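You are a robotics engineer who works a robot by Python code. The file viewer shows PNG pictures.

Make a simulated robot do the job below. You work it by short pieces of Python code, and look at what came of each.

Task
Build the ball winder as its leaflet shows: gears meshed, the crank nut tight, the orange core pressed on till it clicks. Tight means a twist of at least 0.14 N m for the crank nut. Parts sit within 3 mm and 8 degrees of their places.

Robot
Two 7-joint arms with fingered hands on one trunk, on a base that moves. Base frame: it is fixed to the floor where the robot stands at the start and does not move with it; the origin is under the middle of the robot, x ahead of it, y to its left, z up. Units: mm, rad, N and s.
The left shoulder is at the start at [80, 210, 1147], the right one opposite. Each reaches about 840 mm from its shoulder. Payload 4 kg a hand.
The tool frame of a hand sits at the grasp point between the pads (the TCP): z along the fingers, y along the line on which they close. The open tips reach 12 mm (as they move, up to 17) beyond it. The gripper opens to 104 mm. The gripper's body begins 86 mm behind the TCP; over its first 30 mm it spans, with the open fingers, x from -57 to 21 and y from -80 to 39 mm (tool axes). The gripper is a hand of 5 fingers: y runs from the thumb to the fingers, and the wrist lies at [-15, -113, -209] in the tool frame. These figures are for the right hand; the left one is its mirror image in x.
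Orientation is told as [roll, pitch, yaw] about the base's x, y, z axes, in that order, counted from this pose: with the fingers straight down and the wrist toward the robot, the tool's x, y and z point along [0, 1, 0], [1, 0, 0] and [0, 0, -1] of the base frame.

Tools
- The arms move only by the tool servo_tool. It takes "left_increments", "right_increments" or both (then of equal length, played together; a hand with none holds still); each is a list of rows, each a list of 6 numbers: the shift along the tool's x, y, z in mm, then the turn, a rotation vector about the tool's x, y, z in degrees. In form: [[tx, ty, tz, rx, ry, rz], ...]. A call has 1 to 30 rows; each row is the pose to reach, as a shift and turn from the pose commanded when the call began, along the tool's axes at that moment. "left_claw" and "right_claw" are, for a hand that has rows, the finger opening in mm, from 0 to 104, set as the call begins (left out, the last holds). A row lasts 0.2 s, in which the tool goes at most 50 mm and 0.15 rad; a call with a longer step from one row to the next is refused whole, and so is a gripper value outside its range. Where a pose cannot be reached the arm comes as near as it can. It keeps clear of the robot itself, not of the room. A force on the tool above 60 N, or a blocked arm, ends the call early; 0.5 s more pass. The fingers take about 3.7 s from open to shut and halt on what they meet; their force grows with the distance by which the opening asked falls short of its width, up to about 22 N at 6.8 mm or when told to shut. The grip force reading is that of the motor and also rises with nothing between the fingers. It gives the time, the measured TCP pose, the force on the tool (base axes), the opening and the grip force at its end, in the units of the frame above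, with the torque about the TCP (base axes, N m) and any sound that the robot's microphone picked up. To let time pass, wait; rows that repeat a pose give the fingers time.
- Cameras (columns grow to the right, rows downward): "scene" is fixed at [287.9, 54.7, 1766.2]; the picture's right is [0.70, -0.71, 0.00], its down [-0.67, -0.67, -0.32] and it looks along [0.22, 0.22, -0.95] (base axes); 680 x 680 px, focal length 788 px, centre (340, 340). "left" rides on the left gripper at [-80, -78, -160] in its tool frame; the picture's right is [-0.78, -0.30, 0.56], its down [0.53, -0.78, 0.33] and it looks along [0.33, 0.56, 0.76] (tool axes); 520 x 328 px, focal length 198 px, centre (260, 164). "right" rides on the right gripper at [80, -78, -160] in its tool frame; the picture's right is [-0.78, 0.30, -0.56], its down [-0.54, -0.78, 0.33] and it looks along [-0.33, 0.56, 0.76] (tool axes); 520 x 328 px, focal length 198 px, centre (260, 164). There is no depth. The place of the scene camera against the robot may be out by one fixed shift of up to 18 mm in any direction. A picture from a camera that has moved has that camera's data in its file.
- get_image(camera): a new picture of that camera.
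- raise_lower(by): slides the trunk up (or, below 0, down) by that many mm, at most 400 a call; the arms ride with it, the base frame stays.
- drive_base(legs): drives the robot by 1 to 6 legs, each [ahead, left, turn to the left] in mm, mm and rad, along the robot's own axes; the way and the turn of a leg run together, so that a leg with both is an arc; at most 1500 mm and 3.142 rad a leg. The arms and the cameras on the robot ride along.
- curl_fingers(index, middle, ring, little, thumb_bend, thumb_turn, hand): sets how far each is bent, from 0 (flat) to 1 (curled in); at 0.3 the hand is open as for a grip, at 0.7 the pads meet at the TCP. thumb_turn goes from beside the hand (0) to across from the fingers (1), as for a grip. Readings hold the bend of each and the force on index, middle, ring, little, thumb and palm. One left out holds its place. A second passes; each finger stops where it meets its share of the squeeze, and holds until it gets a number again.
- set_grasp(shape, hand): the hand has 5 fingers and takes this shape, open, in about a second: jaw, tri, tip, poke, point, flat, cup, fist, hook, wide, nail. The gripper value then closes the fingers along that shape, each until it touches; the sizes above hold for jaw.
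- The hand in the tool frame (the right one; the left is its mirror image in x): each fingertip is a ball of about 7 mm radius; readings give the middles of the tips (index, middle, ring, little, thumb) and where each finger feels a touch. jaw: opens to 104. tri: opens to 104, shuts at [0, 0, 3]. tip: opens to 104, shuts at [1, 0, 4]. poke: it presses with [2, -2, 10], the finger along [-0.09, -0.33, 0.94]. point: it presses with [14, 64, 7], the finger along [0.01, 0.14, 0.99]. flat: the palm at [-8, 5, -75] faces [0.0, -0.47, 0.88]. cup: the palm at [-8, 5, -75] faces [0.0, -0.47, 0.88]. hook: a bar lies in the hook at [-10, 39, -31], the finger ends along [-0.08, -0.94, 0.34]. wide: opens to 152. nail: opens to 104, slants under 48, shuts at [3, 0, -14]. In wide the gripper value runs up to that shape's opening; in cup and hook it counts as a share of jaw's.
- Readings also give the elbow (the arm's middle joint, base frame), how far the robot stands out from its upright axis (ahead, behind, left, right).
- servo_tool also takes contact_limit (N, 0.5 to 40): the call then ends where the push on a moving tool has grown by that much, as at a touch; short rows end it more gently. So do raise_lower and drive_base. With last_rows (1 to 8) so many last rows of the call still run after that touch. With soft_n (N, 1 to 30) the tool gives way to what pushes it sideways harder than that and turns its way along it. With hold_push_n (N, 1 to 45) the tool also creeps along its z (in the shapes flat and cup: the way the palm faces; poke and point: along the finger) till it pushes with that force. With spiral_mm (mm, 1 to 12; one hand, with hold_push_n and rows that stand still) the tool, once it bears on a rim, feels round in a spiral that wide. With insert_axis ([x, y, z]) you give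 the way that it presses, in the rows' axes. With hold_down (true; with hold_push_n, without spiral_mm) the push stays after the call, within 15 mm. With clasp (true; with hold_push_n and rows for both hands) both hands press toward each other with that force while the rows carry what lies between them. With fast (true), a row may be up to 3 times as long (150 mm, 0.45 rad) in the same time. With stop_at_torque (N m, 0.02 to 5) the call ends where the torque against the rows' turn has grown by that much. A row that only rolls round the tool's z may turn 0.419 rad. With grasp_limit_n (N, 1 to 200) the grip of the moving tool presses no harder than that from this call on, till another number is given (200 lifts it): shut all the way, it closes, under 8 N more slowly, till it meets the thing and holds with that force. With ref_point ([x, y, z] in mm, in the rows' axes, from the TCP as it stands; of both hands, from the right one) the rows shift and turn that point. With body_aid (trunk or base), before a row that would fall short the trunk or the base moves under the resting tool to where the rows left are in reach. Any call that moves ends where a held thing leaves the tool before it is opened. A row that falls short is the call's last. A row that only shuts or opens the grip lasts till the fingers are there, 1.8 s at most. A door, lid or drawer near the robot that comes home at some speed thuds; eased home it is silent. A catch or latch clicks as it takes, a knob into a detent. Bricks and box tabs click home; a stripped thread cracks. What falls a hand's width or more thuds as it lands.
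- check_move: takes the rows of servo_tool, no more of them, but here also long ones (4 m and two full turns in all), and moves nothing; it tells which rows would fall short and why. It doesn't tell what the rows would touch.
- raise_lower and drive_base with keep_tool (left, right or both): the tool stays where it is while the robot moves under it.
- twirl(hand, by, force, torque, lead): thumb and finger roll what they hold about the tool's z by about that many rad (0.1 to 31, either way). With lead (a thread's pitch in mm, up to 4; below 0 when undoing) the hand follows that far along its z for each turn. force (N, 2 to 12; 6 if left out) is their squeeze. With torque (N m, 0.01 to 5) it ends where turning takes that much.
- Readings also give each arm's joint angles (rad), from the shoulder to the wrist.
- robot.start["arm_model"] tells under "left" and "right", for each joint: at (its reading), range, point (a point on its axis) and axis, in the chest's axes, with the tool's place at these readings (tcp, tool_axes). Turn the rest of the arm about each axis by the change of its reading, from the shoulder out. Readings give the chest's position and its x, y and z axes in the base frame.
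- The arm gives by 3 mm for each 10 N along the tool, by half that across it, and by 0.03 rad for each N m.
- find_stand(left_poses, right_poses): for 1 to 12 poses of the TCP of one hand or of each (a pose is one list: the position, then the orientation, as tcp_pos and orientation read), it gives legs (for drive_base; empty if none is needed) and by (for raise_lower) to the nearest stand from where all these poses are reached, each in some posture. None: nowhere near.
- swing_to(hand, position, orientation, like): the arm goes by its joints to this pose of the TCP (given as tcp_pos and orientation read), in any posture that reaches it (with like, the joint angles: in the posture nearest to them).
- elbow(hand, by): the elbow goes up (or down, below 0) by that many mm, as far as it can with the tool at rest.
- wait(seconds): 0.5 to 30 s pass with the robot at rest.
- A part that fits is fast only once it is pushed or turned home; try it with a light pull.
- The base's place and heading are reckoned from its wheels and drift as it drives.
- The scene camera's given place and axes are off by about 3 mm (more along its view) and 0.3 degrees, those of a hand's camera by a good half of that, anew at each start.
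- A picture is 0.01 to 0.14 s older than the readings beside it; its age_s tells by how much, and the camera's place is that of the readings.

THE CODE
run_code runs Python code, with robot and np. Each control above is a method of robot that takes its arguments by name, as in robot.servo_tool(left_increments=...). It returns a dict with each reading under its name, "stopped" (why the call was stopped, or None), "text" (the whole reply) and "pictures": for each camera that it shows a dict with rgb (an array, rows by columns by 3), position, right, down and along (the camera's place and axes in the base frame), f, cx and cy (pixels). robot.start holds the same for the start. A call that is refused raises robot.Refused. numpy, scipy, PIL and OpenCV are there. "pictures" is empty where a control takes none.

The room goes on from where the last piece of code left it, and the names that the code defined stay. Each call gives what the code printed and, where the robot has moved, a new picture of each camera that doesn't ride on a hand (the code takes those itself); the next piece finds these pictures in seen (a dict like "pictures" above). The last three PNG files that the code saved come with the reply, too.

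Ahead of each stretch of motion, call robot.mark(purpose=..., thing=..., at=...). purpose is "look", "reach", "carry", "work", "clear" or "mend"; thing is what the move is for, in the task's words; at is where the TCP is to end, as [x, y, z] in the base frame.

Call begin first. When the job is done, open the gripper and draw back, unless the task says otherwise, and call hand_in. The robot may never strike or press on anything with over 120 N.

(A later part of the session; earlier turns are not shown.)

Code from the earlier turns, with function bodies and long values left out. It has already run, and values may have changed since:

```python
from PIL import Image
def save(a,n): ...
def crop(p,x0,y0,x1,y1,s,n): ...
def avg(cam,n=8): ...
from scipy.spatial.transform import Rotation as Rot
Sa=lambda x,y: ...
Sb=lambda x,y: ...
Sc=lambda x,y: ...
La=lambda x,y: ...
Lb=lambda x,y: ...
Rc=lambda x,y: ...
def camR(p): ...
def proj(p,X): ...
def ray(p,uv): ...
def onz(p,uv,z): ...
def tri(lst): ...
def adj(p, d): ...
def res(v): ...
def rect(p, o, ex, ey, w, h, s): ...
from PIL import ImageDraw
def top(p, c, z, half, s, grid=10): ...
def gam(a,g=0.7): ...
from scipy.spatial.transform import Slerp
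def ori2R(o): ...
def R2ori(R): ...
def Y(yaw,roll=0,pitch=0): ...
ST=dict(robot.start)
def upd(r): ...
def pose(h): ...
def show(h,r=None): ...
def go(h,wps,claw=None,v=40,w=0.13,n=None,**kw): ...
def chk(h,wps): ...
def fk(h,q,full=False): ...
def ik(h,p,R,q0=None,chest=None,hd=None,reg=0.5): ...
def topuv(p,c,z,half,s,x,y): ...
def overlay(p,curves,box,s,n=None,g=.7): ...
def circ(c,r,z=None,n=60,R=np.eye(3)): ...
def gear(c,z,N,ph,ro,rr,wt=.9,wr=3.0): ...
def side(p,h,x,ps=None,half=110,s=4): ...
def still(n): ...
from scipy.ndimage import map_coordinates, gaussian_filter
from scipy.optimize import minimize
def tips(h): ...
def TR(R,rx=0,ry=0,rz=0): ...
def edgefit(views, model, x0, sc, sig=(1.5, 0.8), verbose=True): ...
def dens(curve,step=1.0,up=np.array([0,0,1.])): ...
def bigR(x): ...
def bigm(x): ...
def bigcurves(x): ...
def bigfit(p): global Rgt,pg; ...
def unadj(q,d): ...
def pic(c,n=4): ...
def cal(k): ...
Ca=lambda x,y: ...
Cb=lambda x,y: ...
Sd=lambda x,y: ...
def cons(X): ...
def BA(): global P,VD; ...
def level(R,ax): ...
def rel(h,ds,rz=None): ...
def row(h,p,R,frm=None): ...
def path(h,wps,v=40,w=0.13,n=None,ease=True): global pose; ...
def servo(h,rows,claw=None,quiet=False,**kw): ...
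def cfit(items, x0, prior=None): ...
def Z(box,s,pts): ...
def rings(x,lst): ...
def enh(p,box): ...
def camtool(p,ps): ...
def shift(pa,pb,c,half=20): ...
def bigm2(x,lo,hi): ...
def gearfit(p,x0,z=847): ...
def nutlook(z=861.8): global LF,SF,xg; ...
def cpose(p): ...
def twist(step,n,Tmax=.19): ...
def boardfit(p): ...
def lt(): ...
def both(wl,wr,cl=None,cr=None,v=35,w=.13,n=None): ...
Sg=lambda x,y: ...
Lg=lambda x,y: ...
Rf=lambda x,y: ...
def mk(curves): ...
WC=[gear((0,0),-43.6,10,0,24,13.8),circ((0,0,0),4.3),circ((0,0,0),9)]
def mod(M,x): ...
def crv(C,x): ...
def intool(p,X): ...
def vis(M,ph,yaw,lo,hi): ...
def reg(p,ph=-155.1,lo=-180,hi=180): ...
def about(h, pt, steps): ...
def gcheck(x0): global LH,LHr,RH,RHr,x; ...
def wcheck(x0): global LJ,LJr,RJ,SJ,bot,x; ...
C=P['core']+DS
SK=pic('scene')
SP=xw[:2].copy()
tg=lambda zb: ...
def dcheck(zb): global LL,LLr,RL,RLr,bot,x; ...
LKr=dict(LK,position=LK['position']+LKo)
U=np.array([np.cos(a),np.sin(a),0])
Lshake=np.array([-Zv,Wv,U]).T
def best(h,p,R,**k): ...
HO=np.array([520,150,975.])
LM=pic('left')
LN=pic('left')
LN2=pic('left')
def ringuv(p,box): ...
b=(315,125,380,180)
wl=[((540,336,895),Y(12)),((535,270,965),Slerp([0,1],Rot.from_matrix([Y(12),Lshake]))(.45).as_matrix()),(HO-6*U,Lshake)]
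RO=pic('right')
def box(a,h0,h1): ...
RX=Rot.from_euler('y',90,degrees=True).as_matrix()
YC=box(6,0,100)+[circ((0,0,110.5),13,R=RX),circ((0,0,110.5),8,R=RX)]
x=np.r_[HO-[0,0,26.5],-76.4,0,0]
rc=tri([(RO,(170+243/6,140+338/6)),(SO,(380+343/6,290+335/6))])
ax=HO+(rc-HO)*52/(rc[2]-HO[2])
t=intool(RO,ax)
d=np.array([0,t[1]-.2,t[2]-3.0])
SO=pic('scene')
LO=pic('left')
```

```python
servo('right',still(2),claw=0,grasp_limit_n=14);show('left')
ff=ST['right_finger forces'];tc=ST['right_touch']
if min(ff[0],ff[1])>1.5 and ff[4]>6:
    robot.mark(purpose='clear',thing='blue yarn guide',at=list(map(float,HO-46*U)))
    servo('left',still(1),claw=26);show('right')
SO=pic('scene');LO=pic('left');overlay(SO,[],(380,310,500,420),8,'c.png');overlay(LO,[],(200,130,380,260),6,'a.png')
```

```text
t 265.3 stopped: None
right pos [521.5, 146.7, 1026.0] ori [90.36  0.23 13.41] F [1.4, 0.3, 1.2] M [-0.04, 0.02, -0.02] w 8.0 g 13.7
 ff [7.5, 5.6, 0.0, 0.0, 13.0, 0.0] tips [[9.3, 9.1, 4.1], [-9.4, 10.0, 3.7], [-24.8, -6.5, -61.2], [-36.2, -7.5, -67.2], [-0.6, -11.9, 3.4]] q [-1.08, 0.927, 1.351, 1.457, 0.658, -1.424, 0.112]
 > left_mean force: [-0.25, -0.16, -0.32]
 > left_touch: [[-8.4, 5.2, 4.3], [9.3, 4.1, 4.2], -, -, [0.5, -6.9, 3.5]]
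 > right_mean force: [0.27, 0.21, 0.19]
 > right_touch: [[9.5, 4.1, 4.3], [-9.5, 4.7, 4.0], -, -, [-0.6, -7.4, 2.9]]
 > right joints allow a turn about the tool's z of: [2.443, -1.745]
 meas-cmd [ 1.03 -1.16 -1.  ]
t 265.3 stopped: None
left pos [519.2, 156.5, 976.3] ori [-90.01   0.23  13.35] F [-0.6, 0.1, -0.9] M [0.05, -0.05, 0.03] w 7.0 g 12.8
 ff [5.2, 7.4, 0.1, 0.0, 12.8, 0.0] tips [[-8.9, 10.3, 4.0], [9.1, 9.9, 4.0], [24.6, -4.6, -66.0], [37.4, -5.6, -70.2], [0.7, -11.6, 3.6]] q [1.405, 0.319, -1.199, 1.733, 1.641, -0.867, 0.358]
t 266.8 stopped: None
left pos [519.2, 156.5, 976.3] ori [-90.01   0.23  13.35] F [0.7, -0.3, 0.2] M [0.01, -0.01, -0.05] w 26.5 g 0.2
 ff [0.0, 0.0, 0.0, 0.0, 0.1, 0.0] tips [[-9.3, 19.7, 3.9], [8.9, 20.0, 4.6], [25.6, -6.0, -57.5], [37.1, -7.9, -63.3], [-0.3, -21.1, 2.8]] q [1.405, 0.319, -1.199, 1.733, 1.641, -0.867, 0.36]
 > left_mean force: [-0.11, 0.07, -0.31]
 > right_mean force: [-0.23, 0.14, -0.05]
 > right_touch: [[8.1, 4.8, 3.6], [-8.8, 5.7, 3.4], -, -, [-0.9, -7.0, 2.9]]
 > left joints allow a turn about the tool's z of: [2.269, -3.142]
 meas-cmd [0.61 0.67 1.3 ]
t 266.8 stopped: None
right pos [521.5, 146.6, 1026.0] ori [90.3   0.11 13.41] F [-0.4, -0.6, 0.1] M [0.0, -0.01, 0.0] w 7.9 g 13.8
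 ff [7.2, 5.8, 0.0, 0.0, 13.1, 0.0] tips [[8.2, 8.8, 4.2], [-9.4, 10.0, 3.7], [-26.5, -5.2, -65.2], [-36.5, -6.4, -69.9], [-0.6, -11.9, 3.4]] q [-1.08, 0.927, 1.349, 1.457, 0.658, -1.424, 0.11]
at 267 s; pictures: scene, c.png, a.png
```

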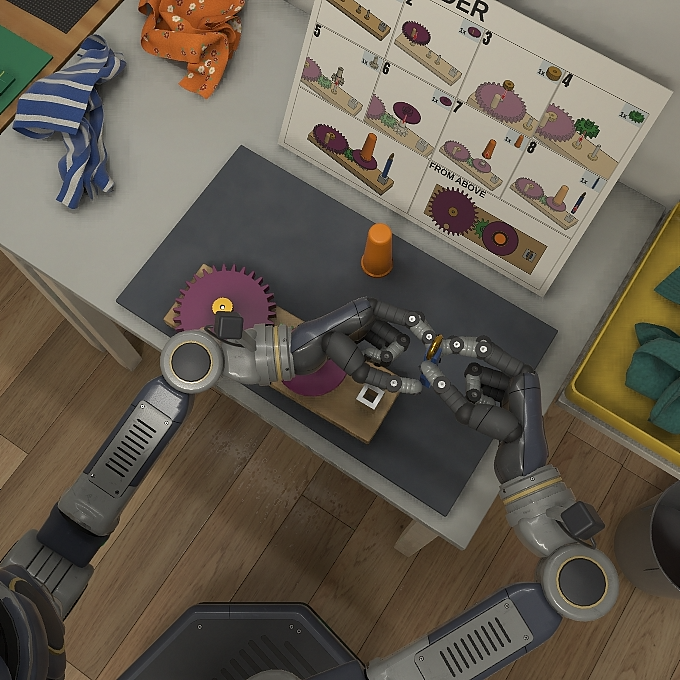

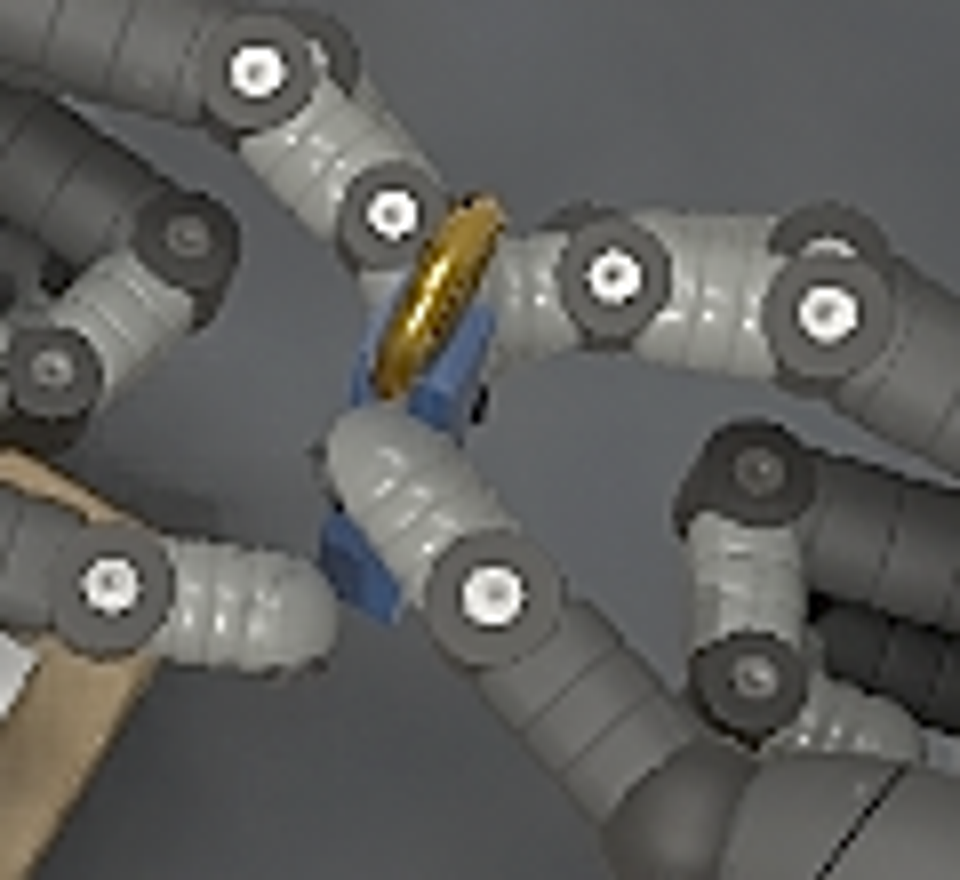

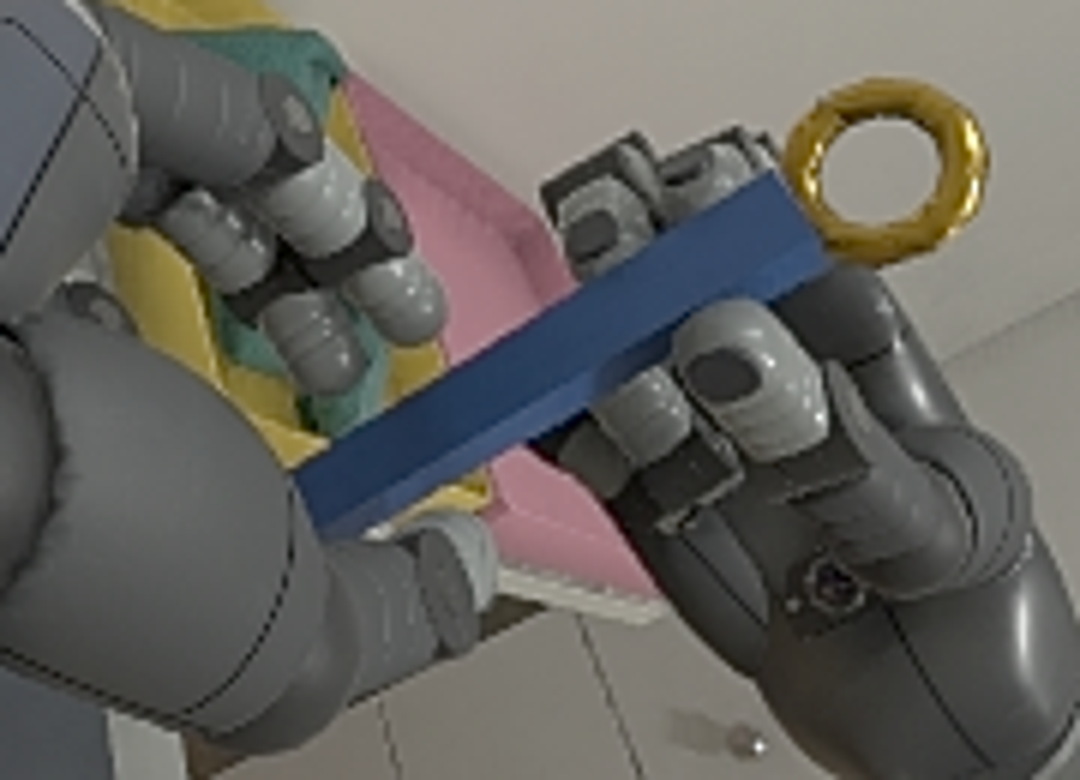

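```python
wl=[(HO-50*U+[0,0,3],Lshake),((585,290,965),Slerp([0,1],Rot.from_matrix([Lshake,Y(-55)]))(.8).as_matrix()),((C[0],C[1],917),Y(-55))]
robot.mark(purpose='reach',thing='orange core',at=[631,320,880])
go('left',wl,claw=46,v=28,w=.125)
LP=pic('left');SP_=pic('scene');RP=pic('right')
def cone(p,x,prof):
    # silhouette points and normals of a solid of revolution; x=[bx,by,bz,rx,ry]
    R=Rot.from_euler('xy',x[3:5],degrees=True).as_matrix();ax=R[:,2];pts=[];nr=[]
    v=p['position']-x[:3];e1=v-(v@ax)*ax;e1/=np.linalg.norm(e1);e2=np.cross(ax,e1)
    rt,ht,r0,rf,hf=prof
    for a in np.radians(np.linspace(95,265,30)): n=np.cos(a)*e1+np.sin(a)*e2;pts.append(x[:3]+ax*ht+rt*n);nr.append(n)
    for a in np.radians(np.linspace(-95,95,50)): n=np.cos(a)*e1+np.sin(a)*e2;pts.append(x[:3]+ax*hf+rf*n);nr.append(n)
    s=(r0-rt)/ht;ca=np.clip((r0-s*(v@ax))/(v@e1),-1,1)
    for sg in(1,-1):
        n=ca*e1+sg*np.sqrt(1-ca*ca)*e2
        for h in np.linspace(12,ht-3,25): pts.append(x[:3]+ax*h+(r0-s*h)*n);nr.append(n)
    return np.array(pts),np.array(nr)
def conefit(views,x0,free,prof,sc=None):
    x0=np.r_[x0,prof].astype(float);free=list(free)
    for sg in(1.8,1,.7):
        ims=[gaussian_filter(np.log((p['rgb'][...,0].astype(float)+p['rgb'][...,1]+10)/(p['rgb'][...,2]+25.)),sg*.7) for p in views]
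        def f(y):
            x=x0.copy();x[free]+=y;t=0
            for p,im in zip(views,ims):
                pts,nr=cone(p,x,x[5:]);a=proj(p,pts);n=proj(p,pts+.1*nr)-a;n/=np.linalg.norm(n,axis=1)[:,None]
                g=lambda u:map_coordinates(im,[u[:,1]-.5,u[:,0]-.5],order=1,mode='nearest')
                t+=np.sqrt(np.maximum(g(a-n*sg)-g(a+n*sg),0)+.03).mean()
            return -t
        s=minimize(f,np.zeros(len(free)),method='Nelder-Mead',options=dict(initial_simplex=np.vstack([np.zeros(len(free)),np.eye(len(free))]),xatol=.02,fatol=1e-5,maxiter=1500));x0[free]+=s.x
    print('cone',x0,round(s.fun,3));return x0
def conedraw(p,x,box,s):
    a=overlay(p,[],box,s);im=Image.fromarray(a);d=ImageDraw.Draw(im)
    for u in (proj(p,cone(p,x,x[5:])[0])-box[:2])*s: d.ellipse([u[0]-1,u[1]-1,u[0]+1,u[1]+1],fill='cyan')
    return np.array(im)
xc=conefit([LP,SK,LM,LKr],[C[0],C[1],808.7,0,0],[0,1,5,6,7,8],[14.5,86,18,20,1.5])
PROF=xc[5:];x=conefit([LP],xc[:5],[0,1],PROF);t=intool(LP,[x[0],x[1],896]);print(t)
save(np.hstack([conedraw(LP,x,(240,160,340,260),7),conedraw(SK,xc,(345,215,415,285),10)]),'a.png');crop(gam(RP['rgb']),0,0,520,328,2,'b.png')
```

```text
t 270.9 stopped: None
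left pos [632.6, 320.4, 916.7] ori [ -0.23  -0.17 -55.41] F [-0.1, -0.3, 0.1] M [0.0, 0.0, 0.02] w 45.3 g 0.1
 ff [0.1, 0.0, 0.1, 0.1, 0.0, 0.0] tips [[-9.4, 30.0, 4.1], [8.4, 30.1, 3.7], [24.8, -6.6, -56.0], [36.6, -9.0, -62.1], [0.1, -31.0, 3.0]] q [0.745, 1.34, -1.1, 0.775, 1.625, -1.379, -1.042]
 > right_touch: [[8.1, 4.9, 3.9], [-9.4, 4.3, 3.8], -, -, [0.2, -6.8, 3.8]]
 > left joints allow a turn about the tool's z of: [0.524, -2.967]
 meas-cmd [ 1.32  0.57 -0.3 ]
cone [631.25 320.74 808.7    0.     0.    13.29  87.4   19.88  21.84   1.5 ] -2.607
cone [631.79 321.31 808.7    0.     0.    13.29  87.4   19.88  21.84   1.5 ] -0.671
[ 0.14 -0.7  19.38]
at 271 s; pictures: scene, a.png, b.png
```

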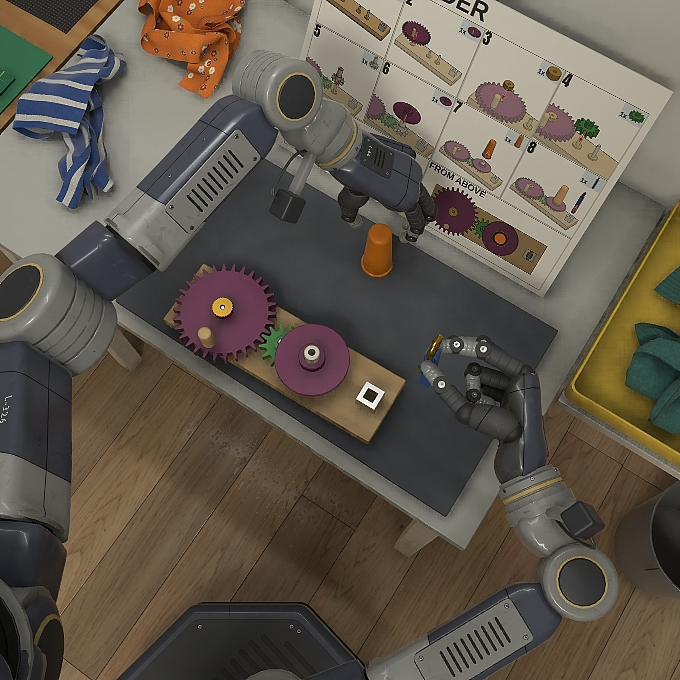

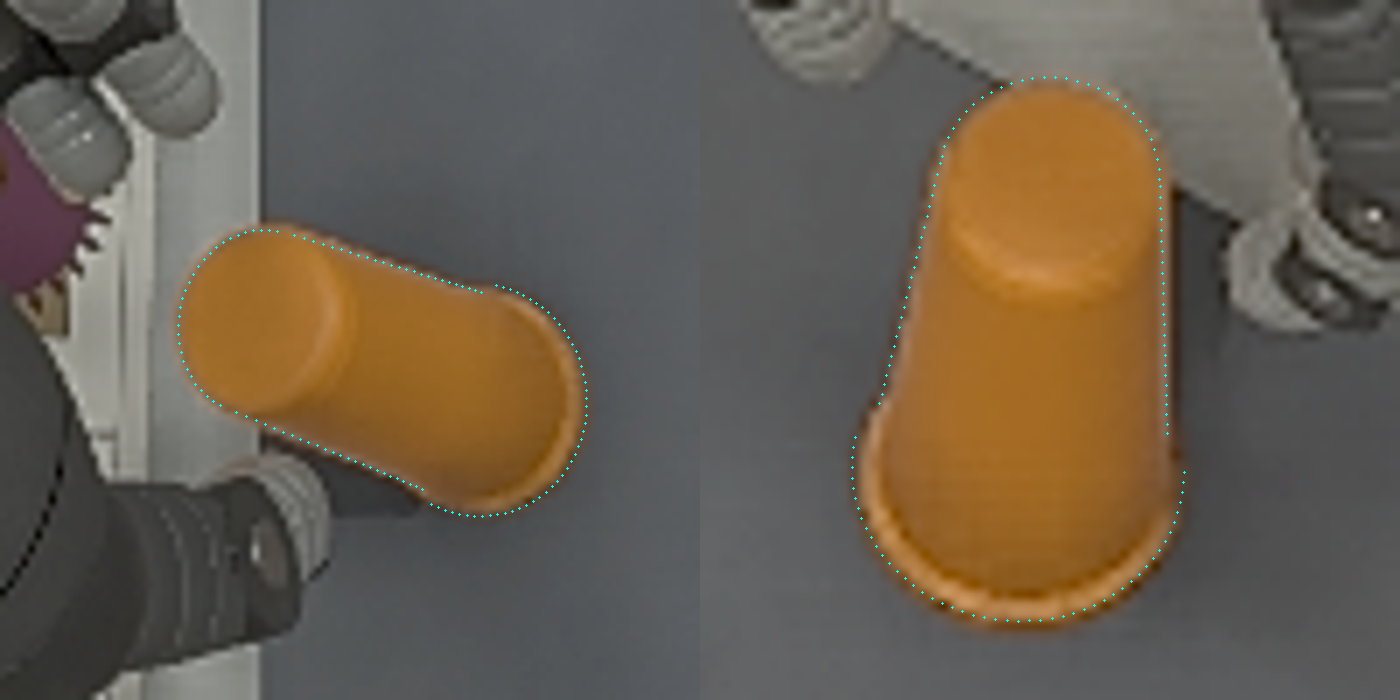

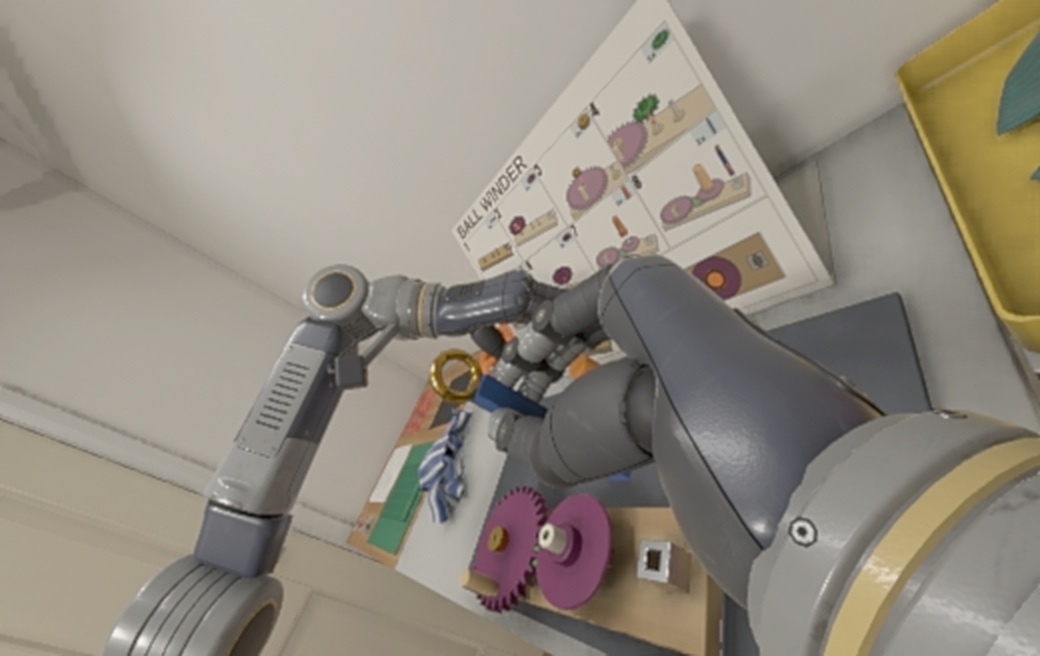

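```python
d=[t[0]+1.2,t[1]-1.5]
servo('left',[[d[0],d[1],z,0,0,0] for z in (7,18,29,35,38)],claw=40,quiet=True)
servo('left',still(2),claw=0,grasp_limit_n=20)
LP2=pic('left');x=conefit([LP2],x[:5],[0,1,3,4],PROF);pc=intool(LP2,x[:3]);print(pc)
ff=ST['left_finger forces']
if min(ff[0],ff[1])>2:
    robot.mark(purpose='carry',thing='orange core',at=[468,272,950])
    Rg=Y(-62);tg=lambda zb:np.r_[SP,zb]-Rg@pc
    go('left',[((625,318,935),Y(-56)),((560,298,974),Y(-59)),(tg(905)+[4,1,0],Rg),(tg(894.5),Rg)],v=28)
def ccheck():
    global LQ,RQ,SQ,LQr,RQr,x
    LQ=pic('left');RQ=pic('right');SQ=pic('scene');LQr=reg(LQ,-155.8,-30,100);RQr=dict(RPr,rgb=RQ['rgb'])
    p0,R=cpose(LQ);x0=np.r_[p0+R@pc+LQr['position']-LQ['position'],0,0];print('x0',x0)
    x=conefit([LQr,RQr,SQ],x0,[0,1,2,3,4],PROF);print('off',x[:2]-SP)
    save(np.hstack([conedraw(LQr,x,(240,160,340,260),6),conedraw(SQ,x,(280,315,355,390),8),conedraw(RQr,x,(230,230,305,305),8)]),'a.png')
TOPM=mk([(WC[1],.3),(WC[2],.5)])
xw2=edgefit([SP_],lambda y:mod(TOPM,np.r_[y,889.3,0,0,0]),SP,[.5,.5]);SP=(SP+xw2)/2
yr=edgefit([RP],lambda y:mod(TOPM,np.r_[y,889.3,0,0,0]),SP,[1,1]);RPr=dict(RP,position=RP['position']+np.r_[SP-yr,0])
ccheck()
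```

```text
t 274.1 stopped: None
left pos [632.9, 321.3, 877.3] ori [ -0.11  -0.06 -55.46] F [-0.2, 0.2, 0.2] M [-0.01, -0.04, -0.01] w 19.5 g 16.2
 ff [9.0, 5.8, 0.1, 0.1, 14.6, 0.0] tips [[-8.8, 17.2, 5.7], [8.2, 15.8, 3.7], [25.3, -7.5, -61.8], [36.4, -8.4, -67.9], [0.9, -21.1, 3.2]] q [0.745, 1.285, -1.134, 0.752, 1.623, -1.319, -1.094]
 > left_mean force: [0.11, 0.01, 0.19]
 > left_touch: [[-8.5, 13.3, 5.4], [6.0, 11.2, 3.9], -, -, [-0.2, -16.4, 3.9]]
 > right_mean force: [-0.05, 0.05, -0.03]
 > right_touch: [[8.3, 3.7, 3.6], [-8.8, 4.9, 3.7], -, -, [-1.4, -7.0, 3.0]]
 > left joints allow a turn about the tool's z of: [0.349, -2.967]
 meas-cmd [ 1.78 -1.1  -1.7 ]
cone [631.53 322.38 808.7    1.15  -1.13  13.29  87.4   19.88  21.84   1.5 ] -0.629
[ 0.3  -1.46 68.05]
t 276.5 stopped: None
left pos [467.6, 270.5, 962.5] ori [ -0.17   0.17 -62.34] F [-0.3, 0.4, -0.5] M [0.02, -0.02, 0.02] w 18.0 g 20.0
 ff [11.9, 7.5, 0.1, 0.0, 18.7, 0.0] tips [[-8.8, 17.2, 5.7], [7.7, 15.2, 4.2], [24.8, -4.2, -66.1], [37.6, -5.2, -71.1], [0.4, -21.1, 3.0]] q [1.166, 1.237, -1.143, 1.618, 1.663, -1.51, -0.7]
 > left_touch: [[-7.7, 13.0, 4.7], [5.9, 11.5, 5.0], -, -, [-1.4, -15.8, 3.2]]
 > right_touch: [[7.9, 3.6, 3.2], [-8.7, 4.6, 3.4], -, -, [0.1, -6.2, 2.6]]
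 > left joints allow a turn about the tool's z of: [2.443, -3.316]
 meas-cmd [-0.96  0.07 -0.05]
fit [467.6 272.2] -1.217
fit [466.7  276.36] -0.875
fit [ 438.07  396.93 -155.86] -0.643
x0 [466.81 271.55 892.62   0.     0.  ]
cone [466.98 271.89 892.24   1.09  -1.99  13.29  87.4   19.88  21.84   1.5 ] -1.647
off [-0.89 -0.14]
at 277 s; pictures: scene, a.png
```

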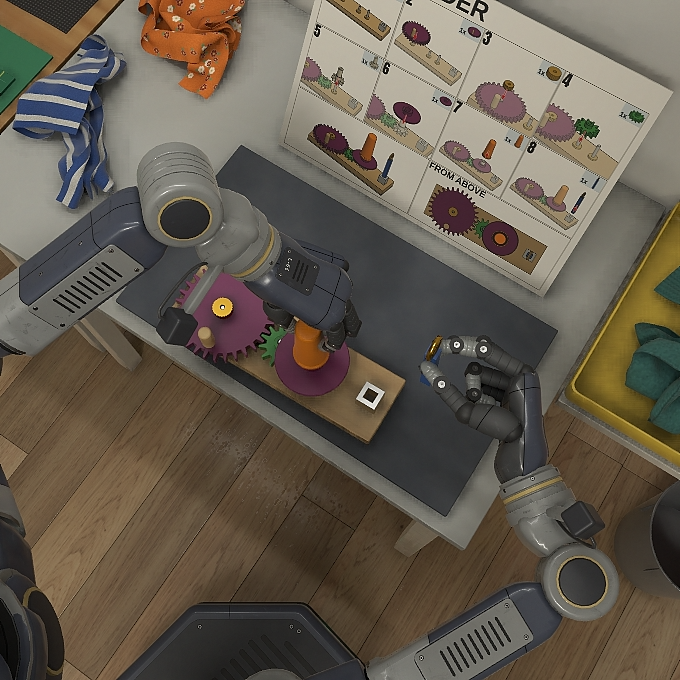

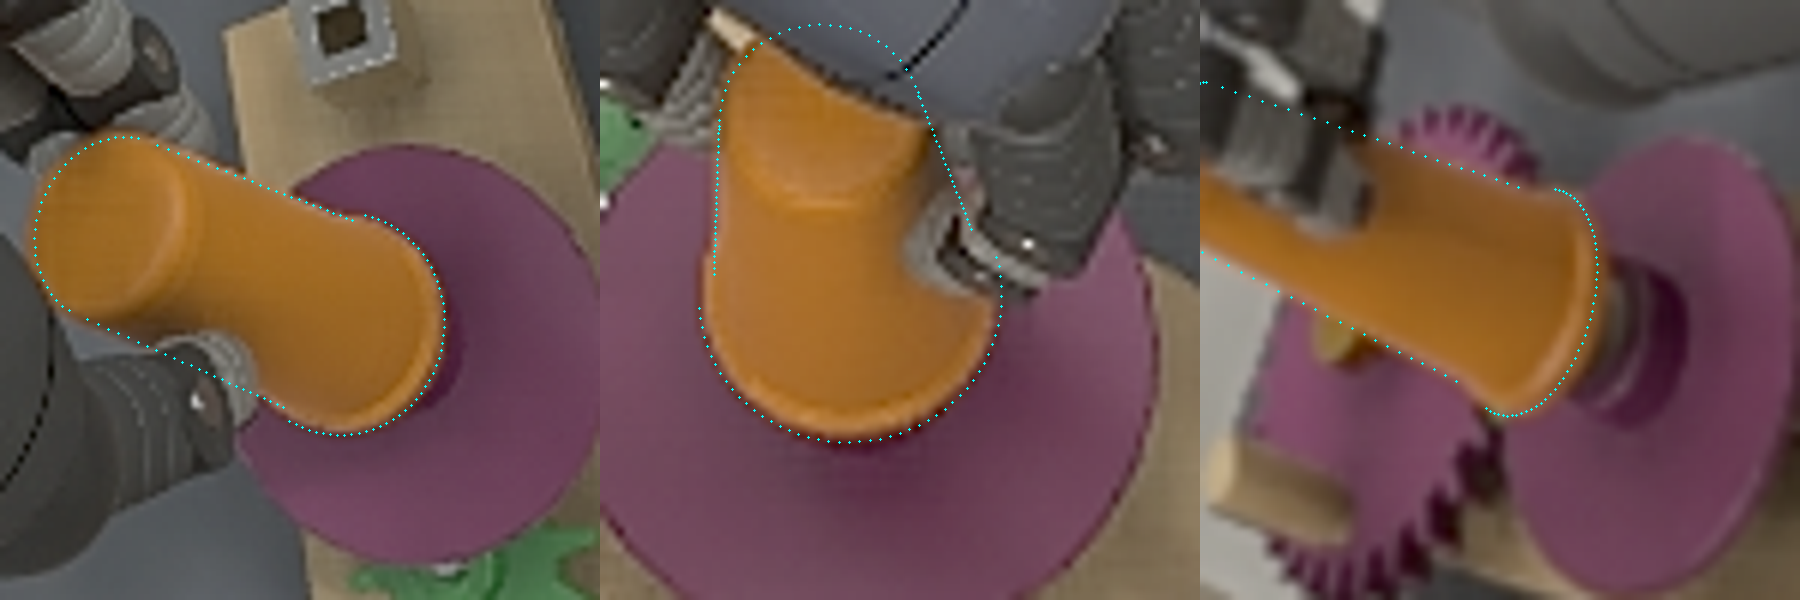

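```python
steps=[(np.array([.5,0,-.7]),[-.5,1,0])]+[(np.array([.85,.1,-z]),[-1,1.8,0]) for z in (1.8,3,4.2,5.4,6.8,9,11,13,15,17,18.5,20,21.5)]
r=servo('left',about('left',x[:3],steps),contact_limit=4)
ccheck()
```

```text
t 279.8 stopped: stopped in row 14 (left hand): the force on the tool changed by as much as was asked; the commanded pose now lies on the row's line, as far along as the tool got
left pos [471.8, 271.1, 945.5] ori [ -2.35   0.17 -62.28] F [-1.0, 0.0, 1.5] M [-0.01, -0.05, 0.03] w 18.4 g 19.4
 ff [12.4, 6.8, 0.1, 0.1, 20.1, 0.0] tips [[-10.4, 16.4, 3.6], [7.7, 15.2, 4.2], [24.8, -4.2, -66.1], [37.6, -5.2, -71.1], [1.0, -20.8, 2.9]] q [1.155, 1.22, -1.173, 1.571, 1.669, -1.499, -0.728]
 > left_touch: [[-9.0, 12.7, 5.6], [6.6, 11.2, 4.4], -, -, [0.0, -15.8, 3.1]]
 > right_touch: [[8.9, 4.4, 4.4], [-9.6, 5.0, 3.5], -, -, [0.2, -6.5, 3.4]]
 > left joints allow a turn about the tool's z of: [2.269, -3.491]
 > heard: snap
 > stopped in row 14 (left hand): the force on the tool changed by as much as was asked; the commanded pose now lies on the row's line, as far along as the tool got
 meas-cmd [0. 0. 0.]
fit [ 438.63  397.24 -156.06] -0.636
x0 [467.95 271.01 877.93   0.     0.  ]
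cone [467.98 271.12 876.59  -0.06   0.58  13.29  87.4   19.88  21.84   1.5 ] -1.646
off [ 0.11 -0.91]
at 280 s; pictures: scene, a.png
```

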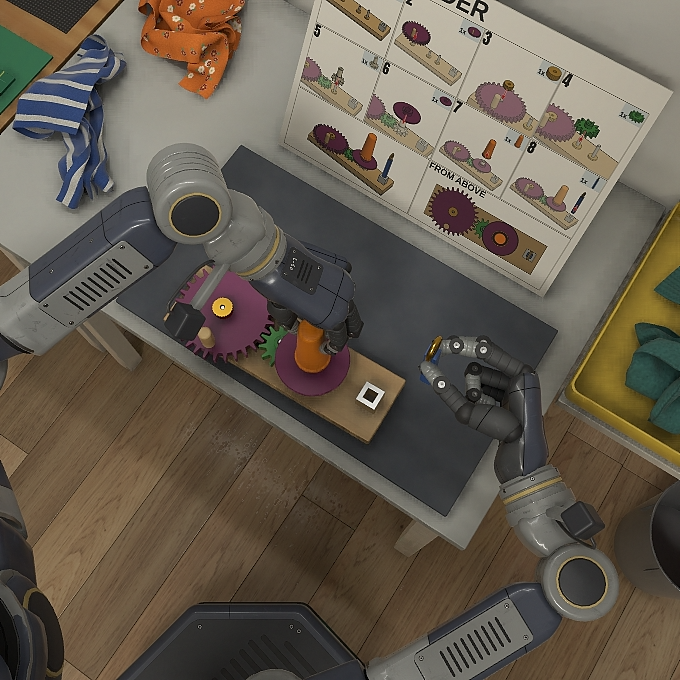

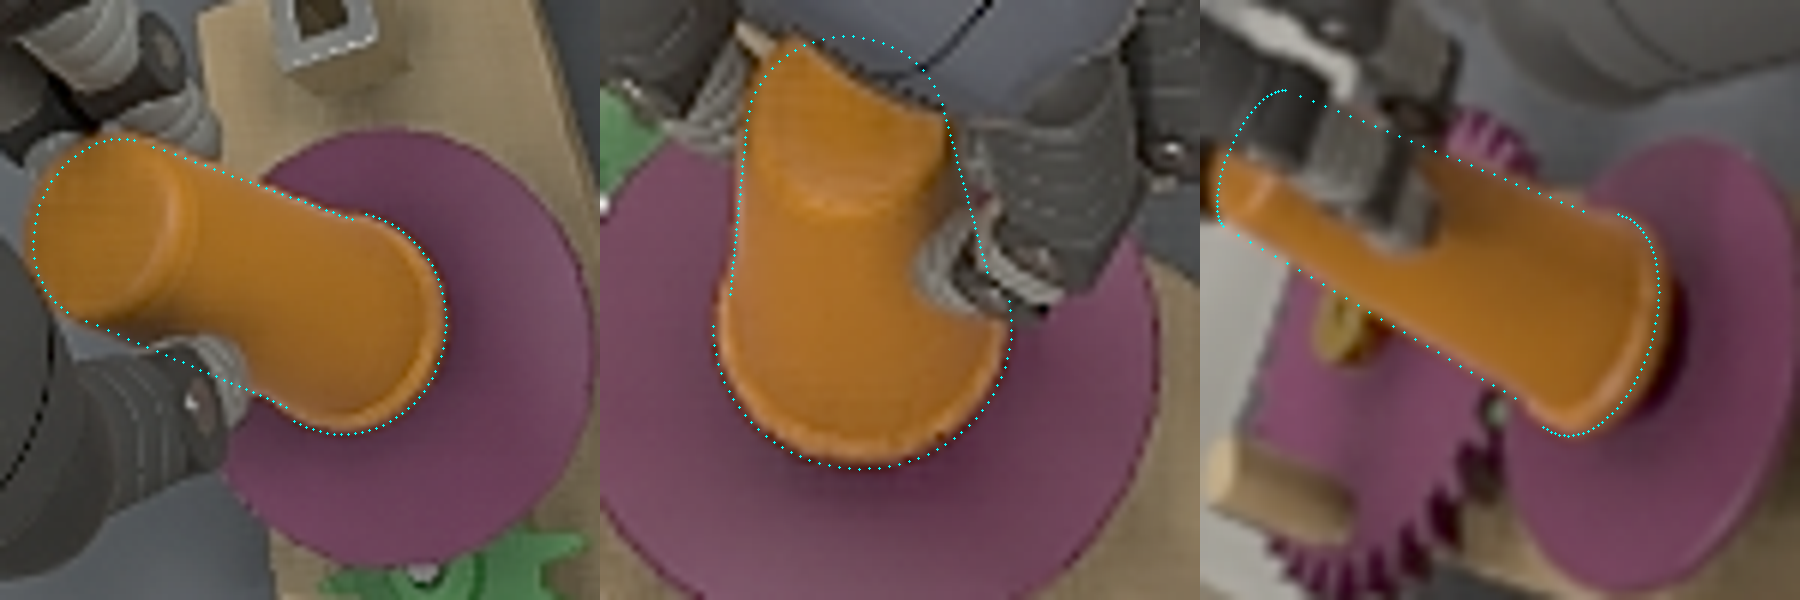

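```python
robot.mark(purpose='work',thing='orange core',at=[471,271,944])
r=servo('left',rel('left',[(0,0,-z) for z in (1,2,3,4,5,6,7,8)]),contact_limit=13)
ccheck();R_a=RQ;Image.open('a.png').save('b.png')
```

```text
t 282.1 stopped: stopped in row 8 (left hand): the force on the tool changed by as much as was asked; the commanded pose now lies on the row's line, as far along as the tool got
left pos [471.3, 271.0, 945.2] ori [ -2.12  -0.06 -62.34] F [-0.6, -0.3, 1.4] M [0.04, 0.04, 0.02] w 18.5 g 19.6
 ff [13.5, 6.1, 0.1, 0.1, 20.8, 0.1] tips [[-9.5, 17.6, 4.3], [9.4, 14.7, 4.4], [24.8, -4.2, -66.1], [37.6, -5.2, -71.1], [0.3, -21.3, 3.2]] q [1.157, 1.213, -1.169, 1.574, 1.665, -1.499, -0.731]
 > left_touch: [[-8.6, 13.1, 3.4], [6.0, 10.7, 4.1], -, -, [-1.3, -15.1, 3.0]]
 > right_touch: [[8.4, 5.0, 4.1], [-9.9, 4.6, 3.9], -, -, [0.5, -7.1, 2.6]]
 > left joints allow a turn about the tool's z of: [2.269, -3.491]
 > stopped in row 8 (left hand): the force on the tool changed by as much as was asked; the commanded pose now lies on the row's line, as far along as the tool got
 meas-cmd [0. 0. 0.]
fit [ 438.41  397.08 -155.92] -0.623
x0 [468.24 271.04 876.76   0.     0.  ]
cone [467.86 270.74 875.87   0.05   0.36  13.29  87.4   19.88  21.84   1.5 ] -1.676
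off [-0.01 -1.29]
at 282 s; pictures: scene, a.png, b.png
```

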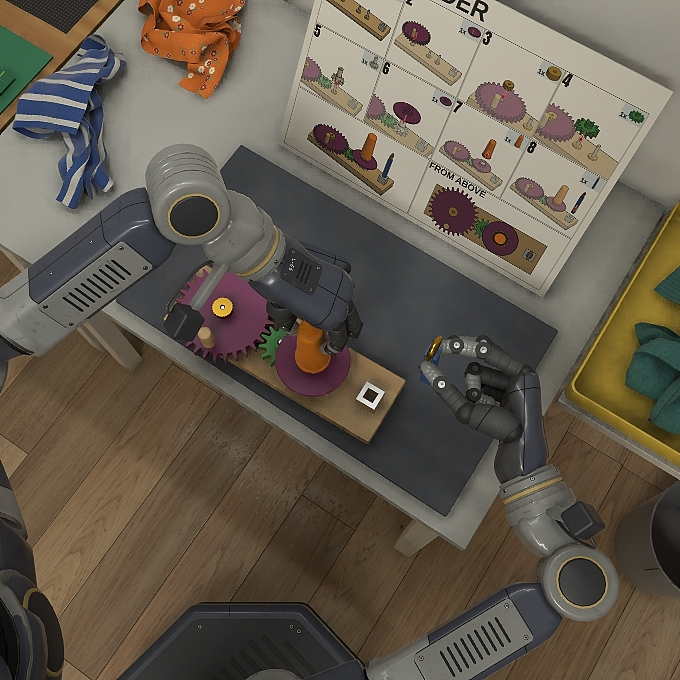

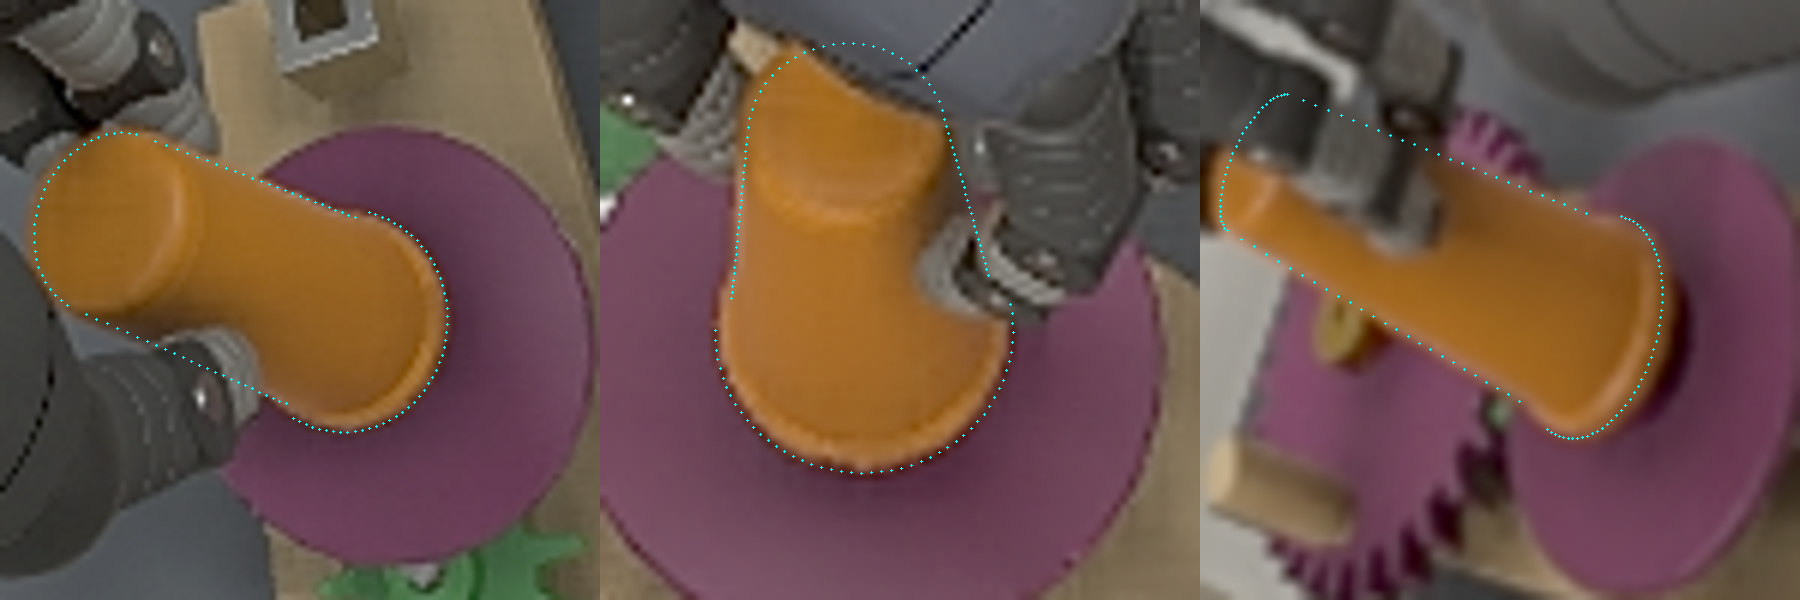

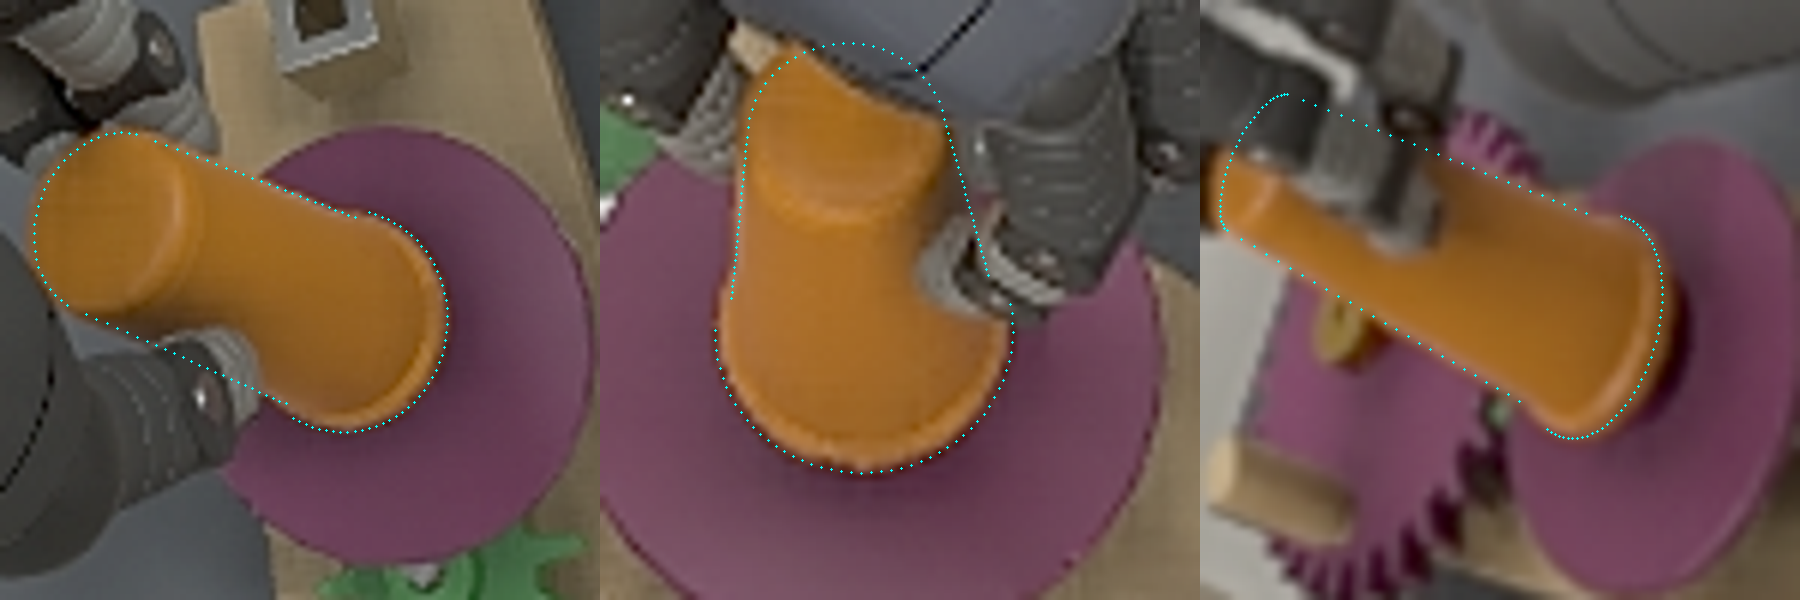

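```python
L_a=LQ
r=servo('left',rel('left',[(0,0,z) for z in (1.5,3,4.3)]),contact_limit=4.5)
R_b=pic('right');L_b=pic('left')
bx=(245,235,320,310);bl=(250,165,350,265)
def dif(a,b): return dict(a,rgb=np.clip(128+2*(b['rgb'].astype(int)-a['rgb']),0,255).astype(np.uint8))
save(np.vstack([np.hstack([overlay(R_a,[],bx,7),overlay(R_b,[],bx,7),overlay(dif(R_a,R_b),[],bx,7,g=1)])[:,:1500],np.hstack([overlay(L_a,[],bl,5),overlay(L_b,[],bl,5),overlay(dif(L_a,L_b),[],bl,5,g=1)])]),'a.png')
```

```text
t 283.2 stopped: None
left pos [472.0, 273.5, 948.0] ori [ -2.12  -0.06 -62.34] F [0.3, -0.8, 0.2] M [0.03, -0.01, 0.02] w 18.6 g 20.3
 ff [13.4, 5.6, 0.0, 0.0, 19.2, 0.0] tips [[-7.9, 17.2, 3.8], [9.4, 14.7, 4.4], [24.8, -4.2, -66.1], [37.6, -5.2, -71.1], [-1.6, -20.6, 3.0]] q [1.155, 1.22, -1.162, 1.573, 1.669, -1.504, -0.728]
 > left_touch: [[-8.3, 13.4, 5.1], [6.5, 10.7, 3.5], -, -, [-1.4, -16.0, 3.0]]
 > right_touch: [[8.7, 3.6, 4.5], [-10.4, 4.6, 3.7], -, -, [-0.2, -8.0, 2.8]]
 > left joints allow a turn about the tool's z of: [2.269, -3.491]
 meas-cmd [ 0.7  2.5 -1.5]
at 283 s; pictures: scene, a.png
```

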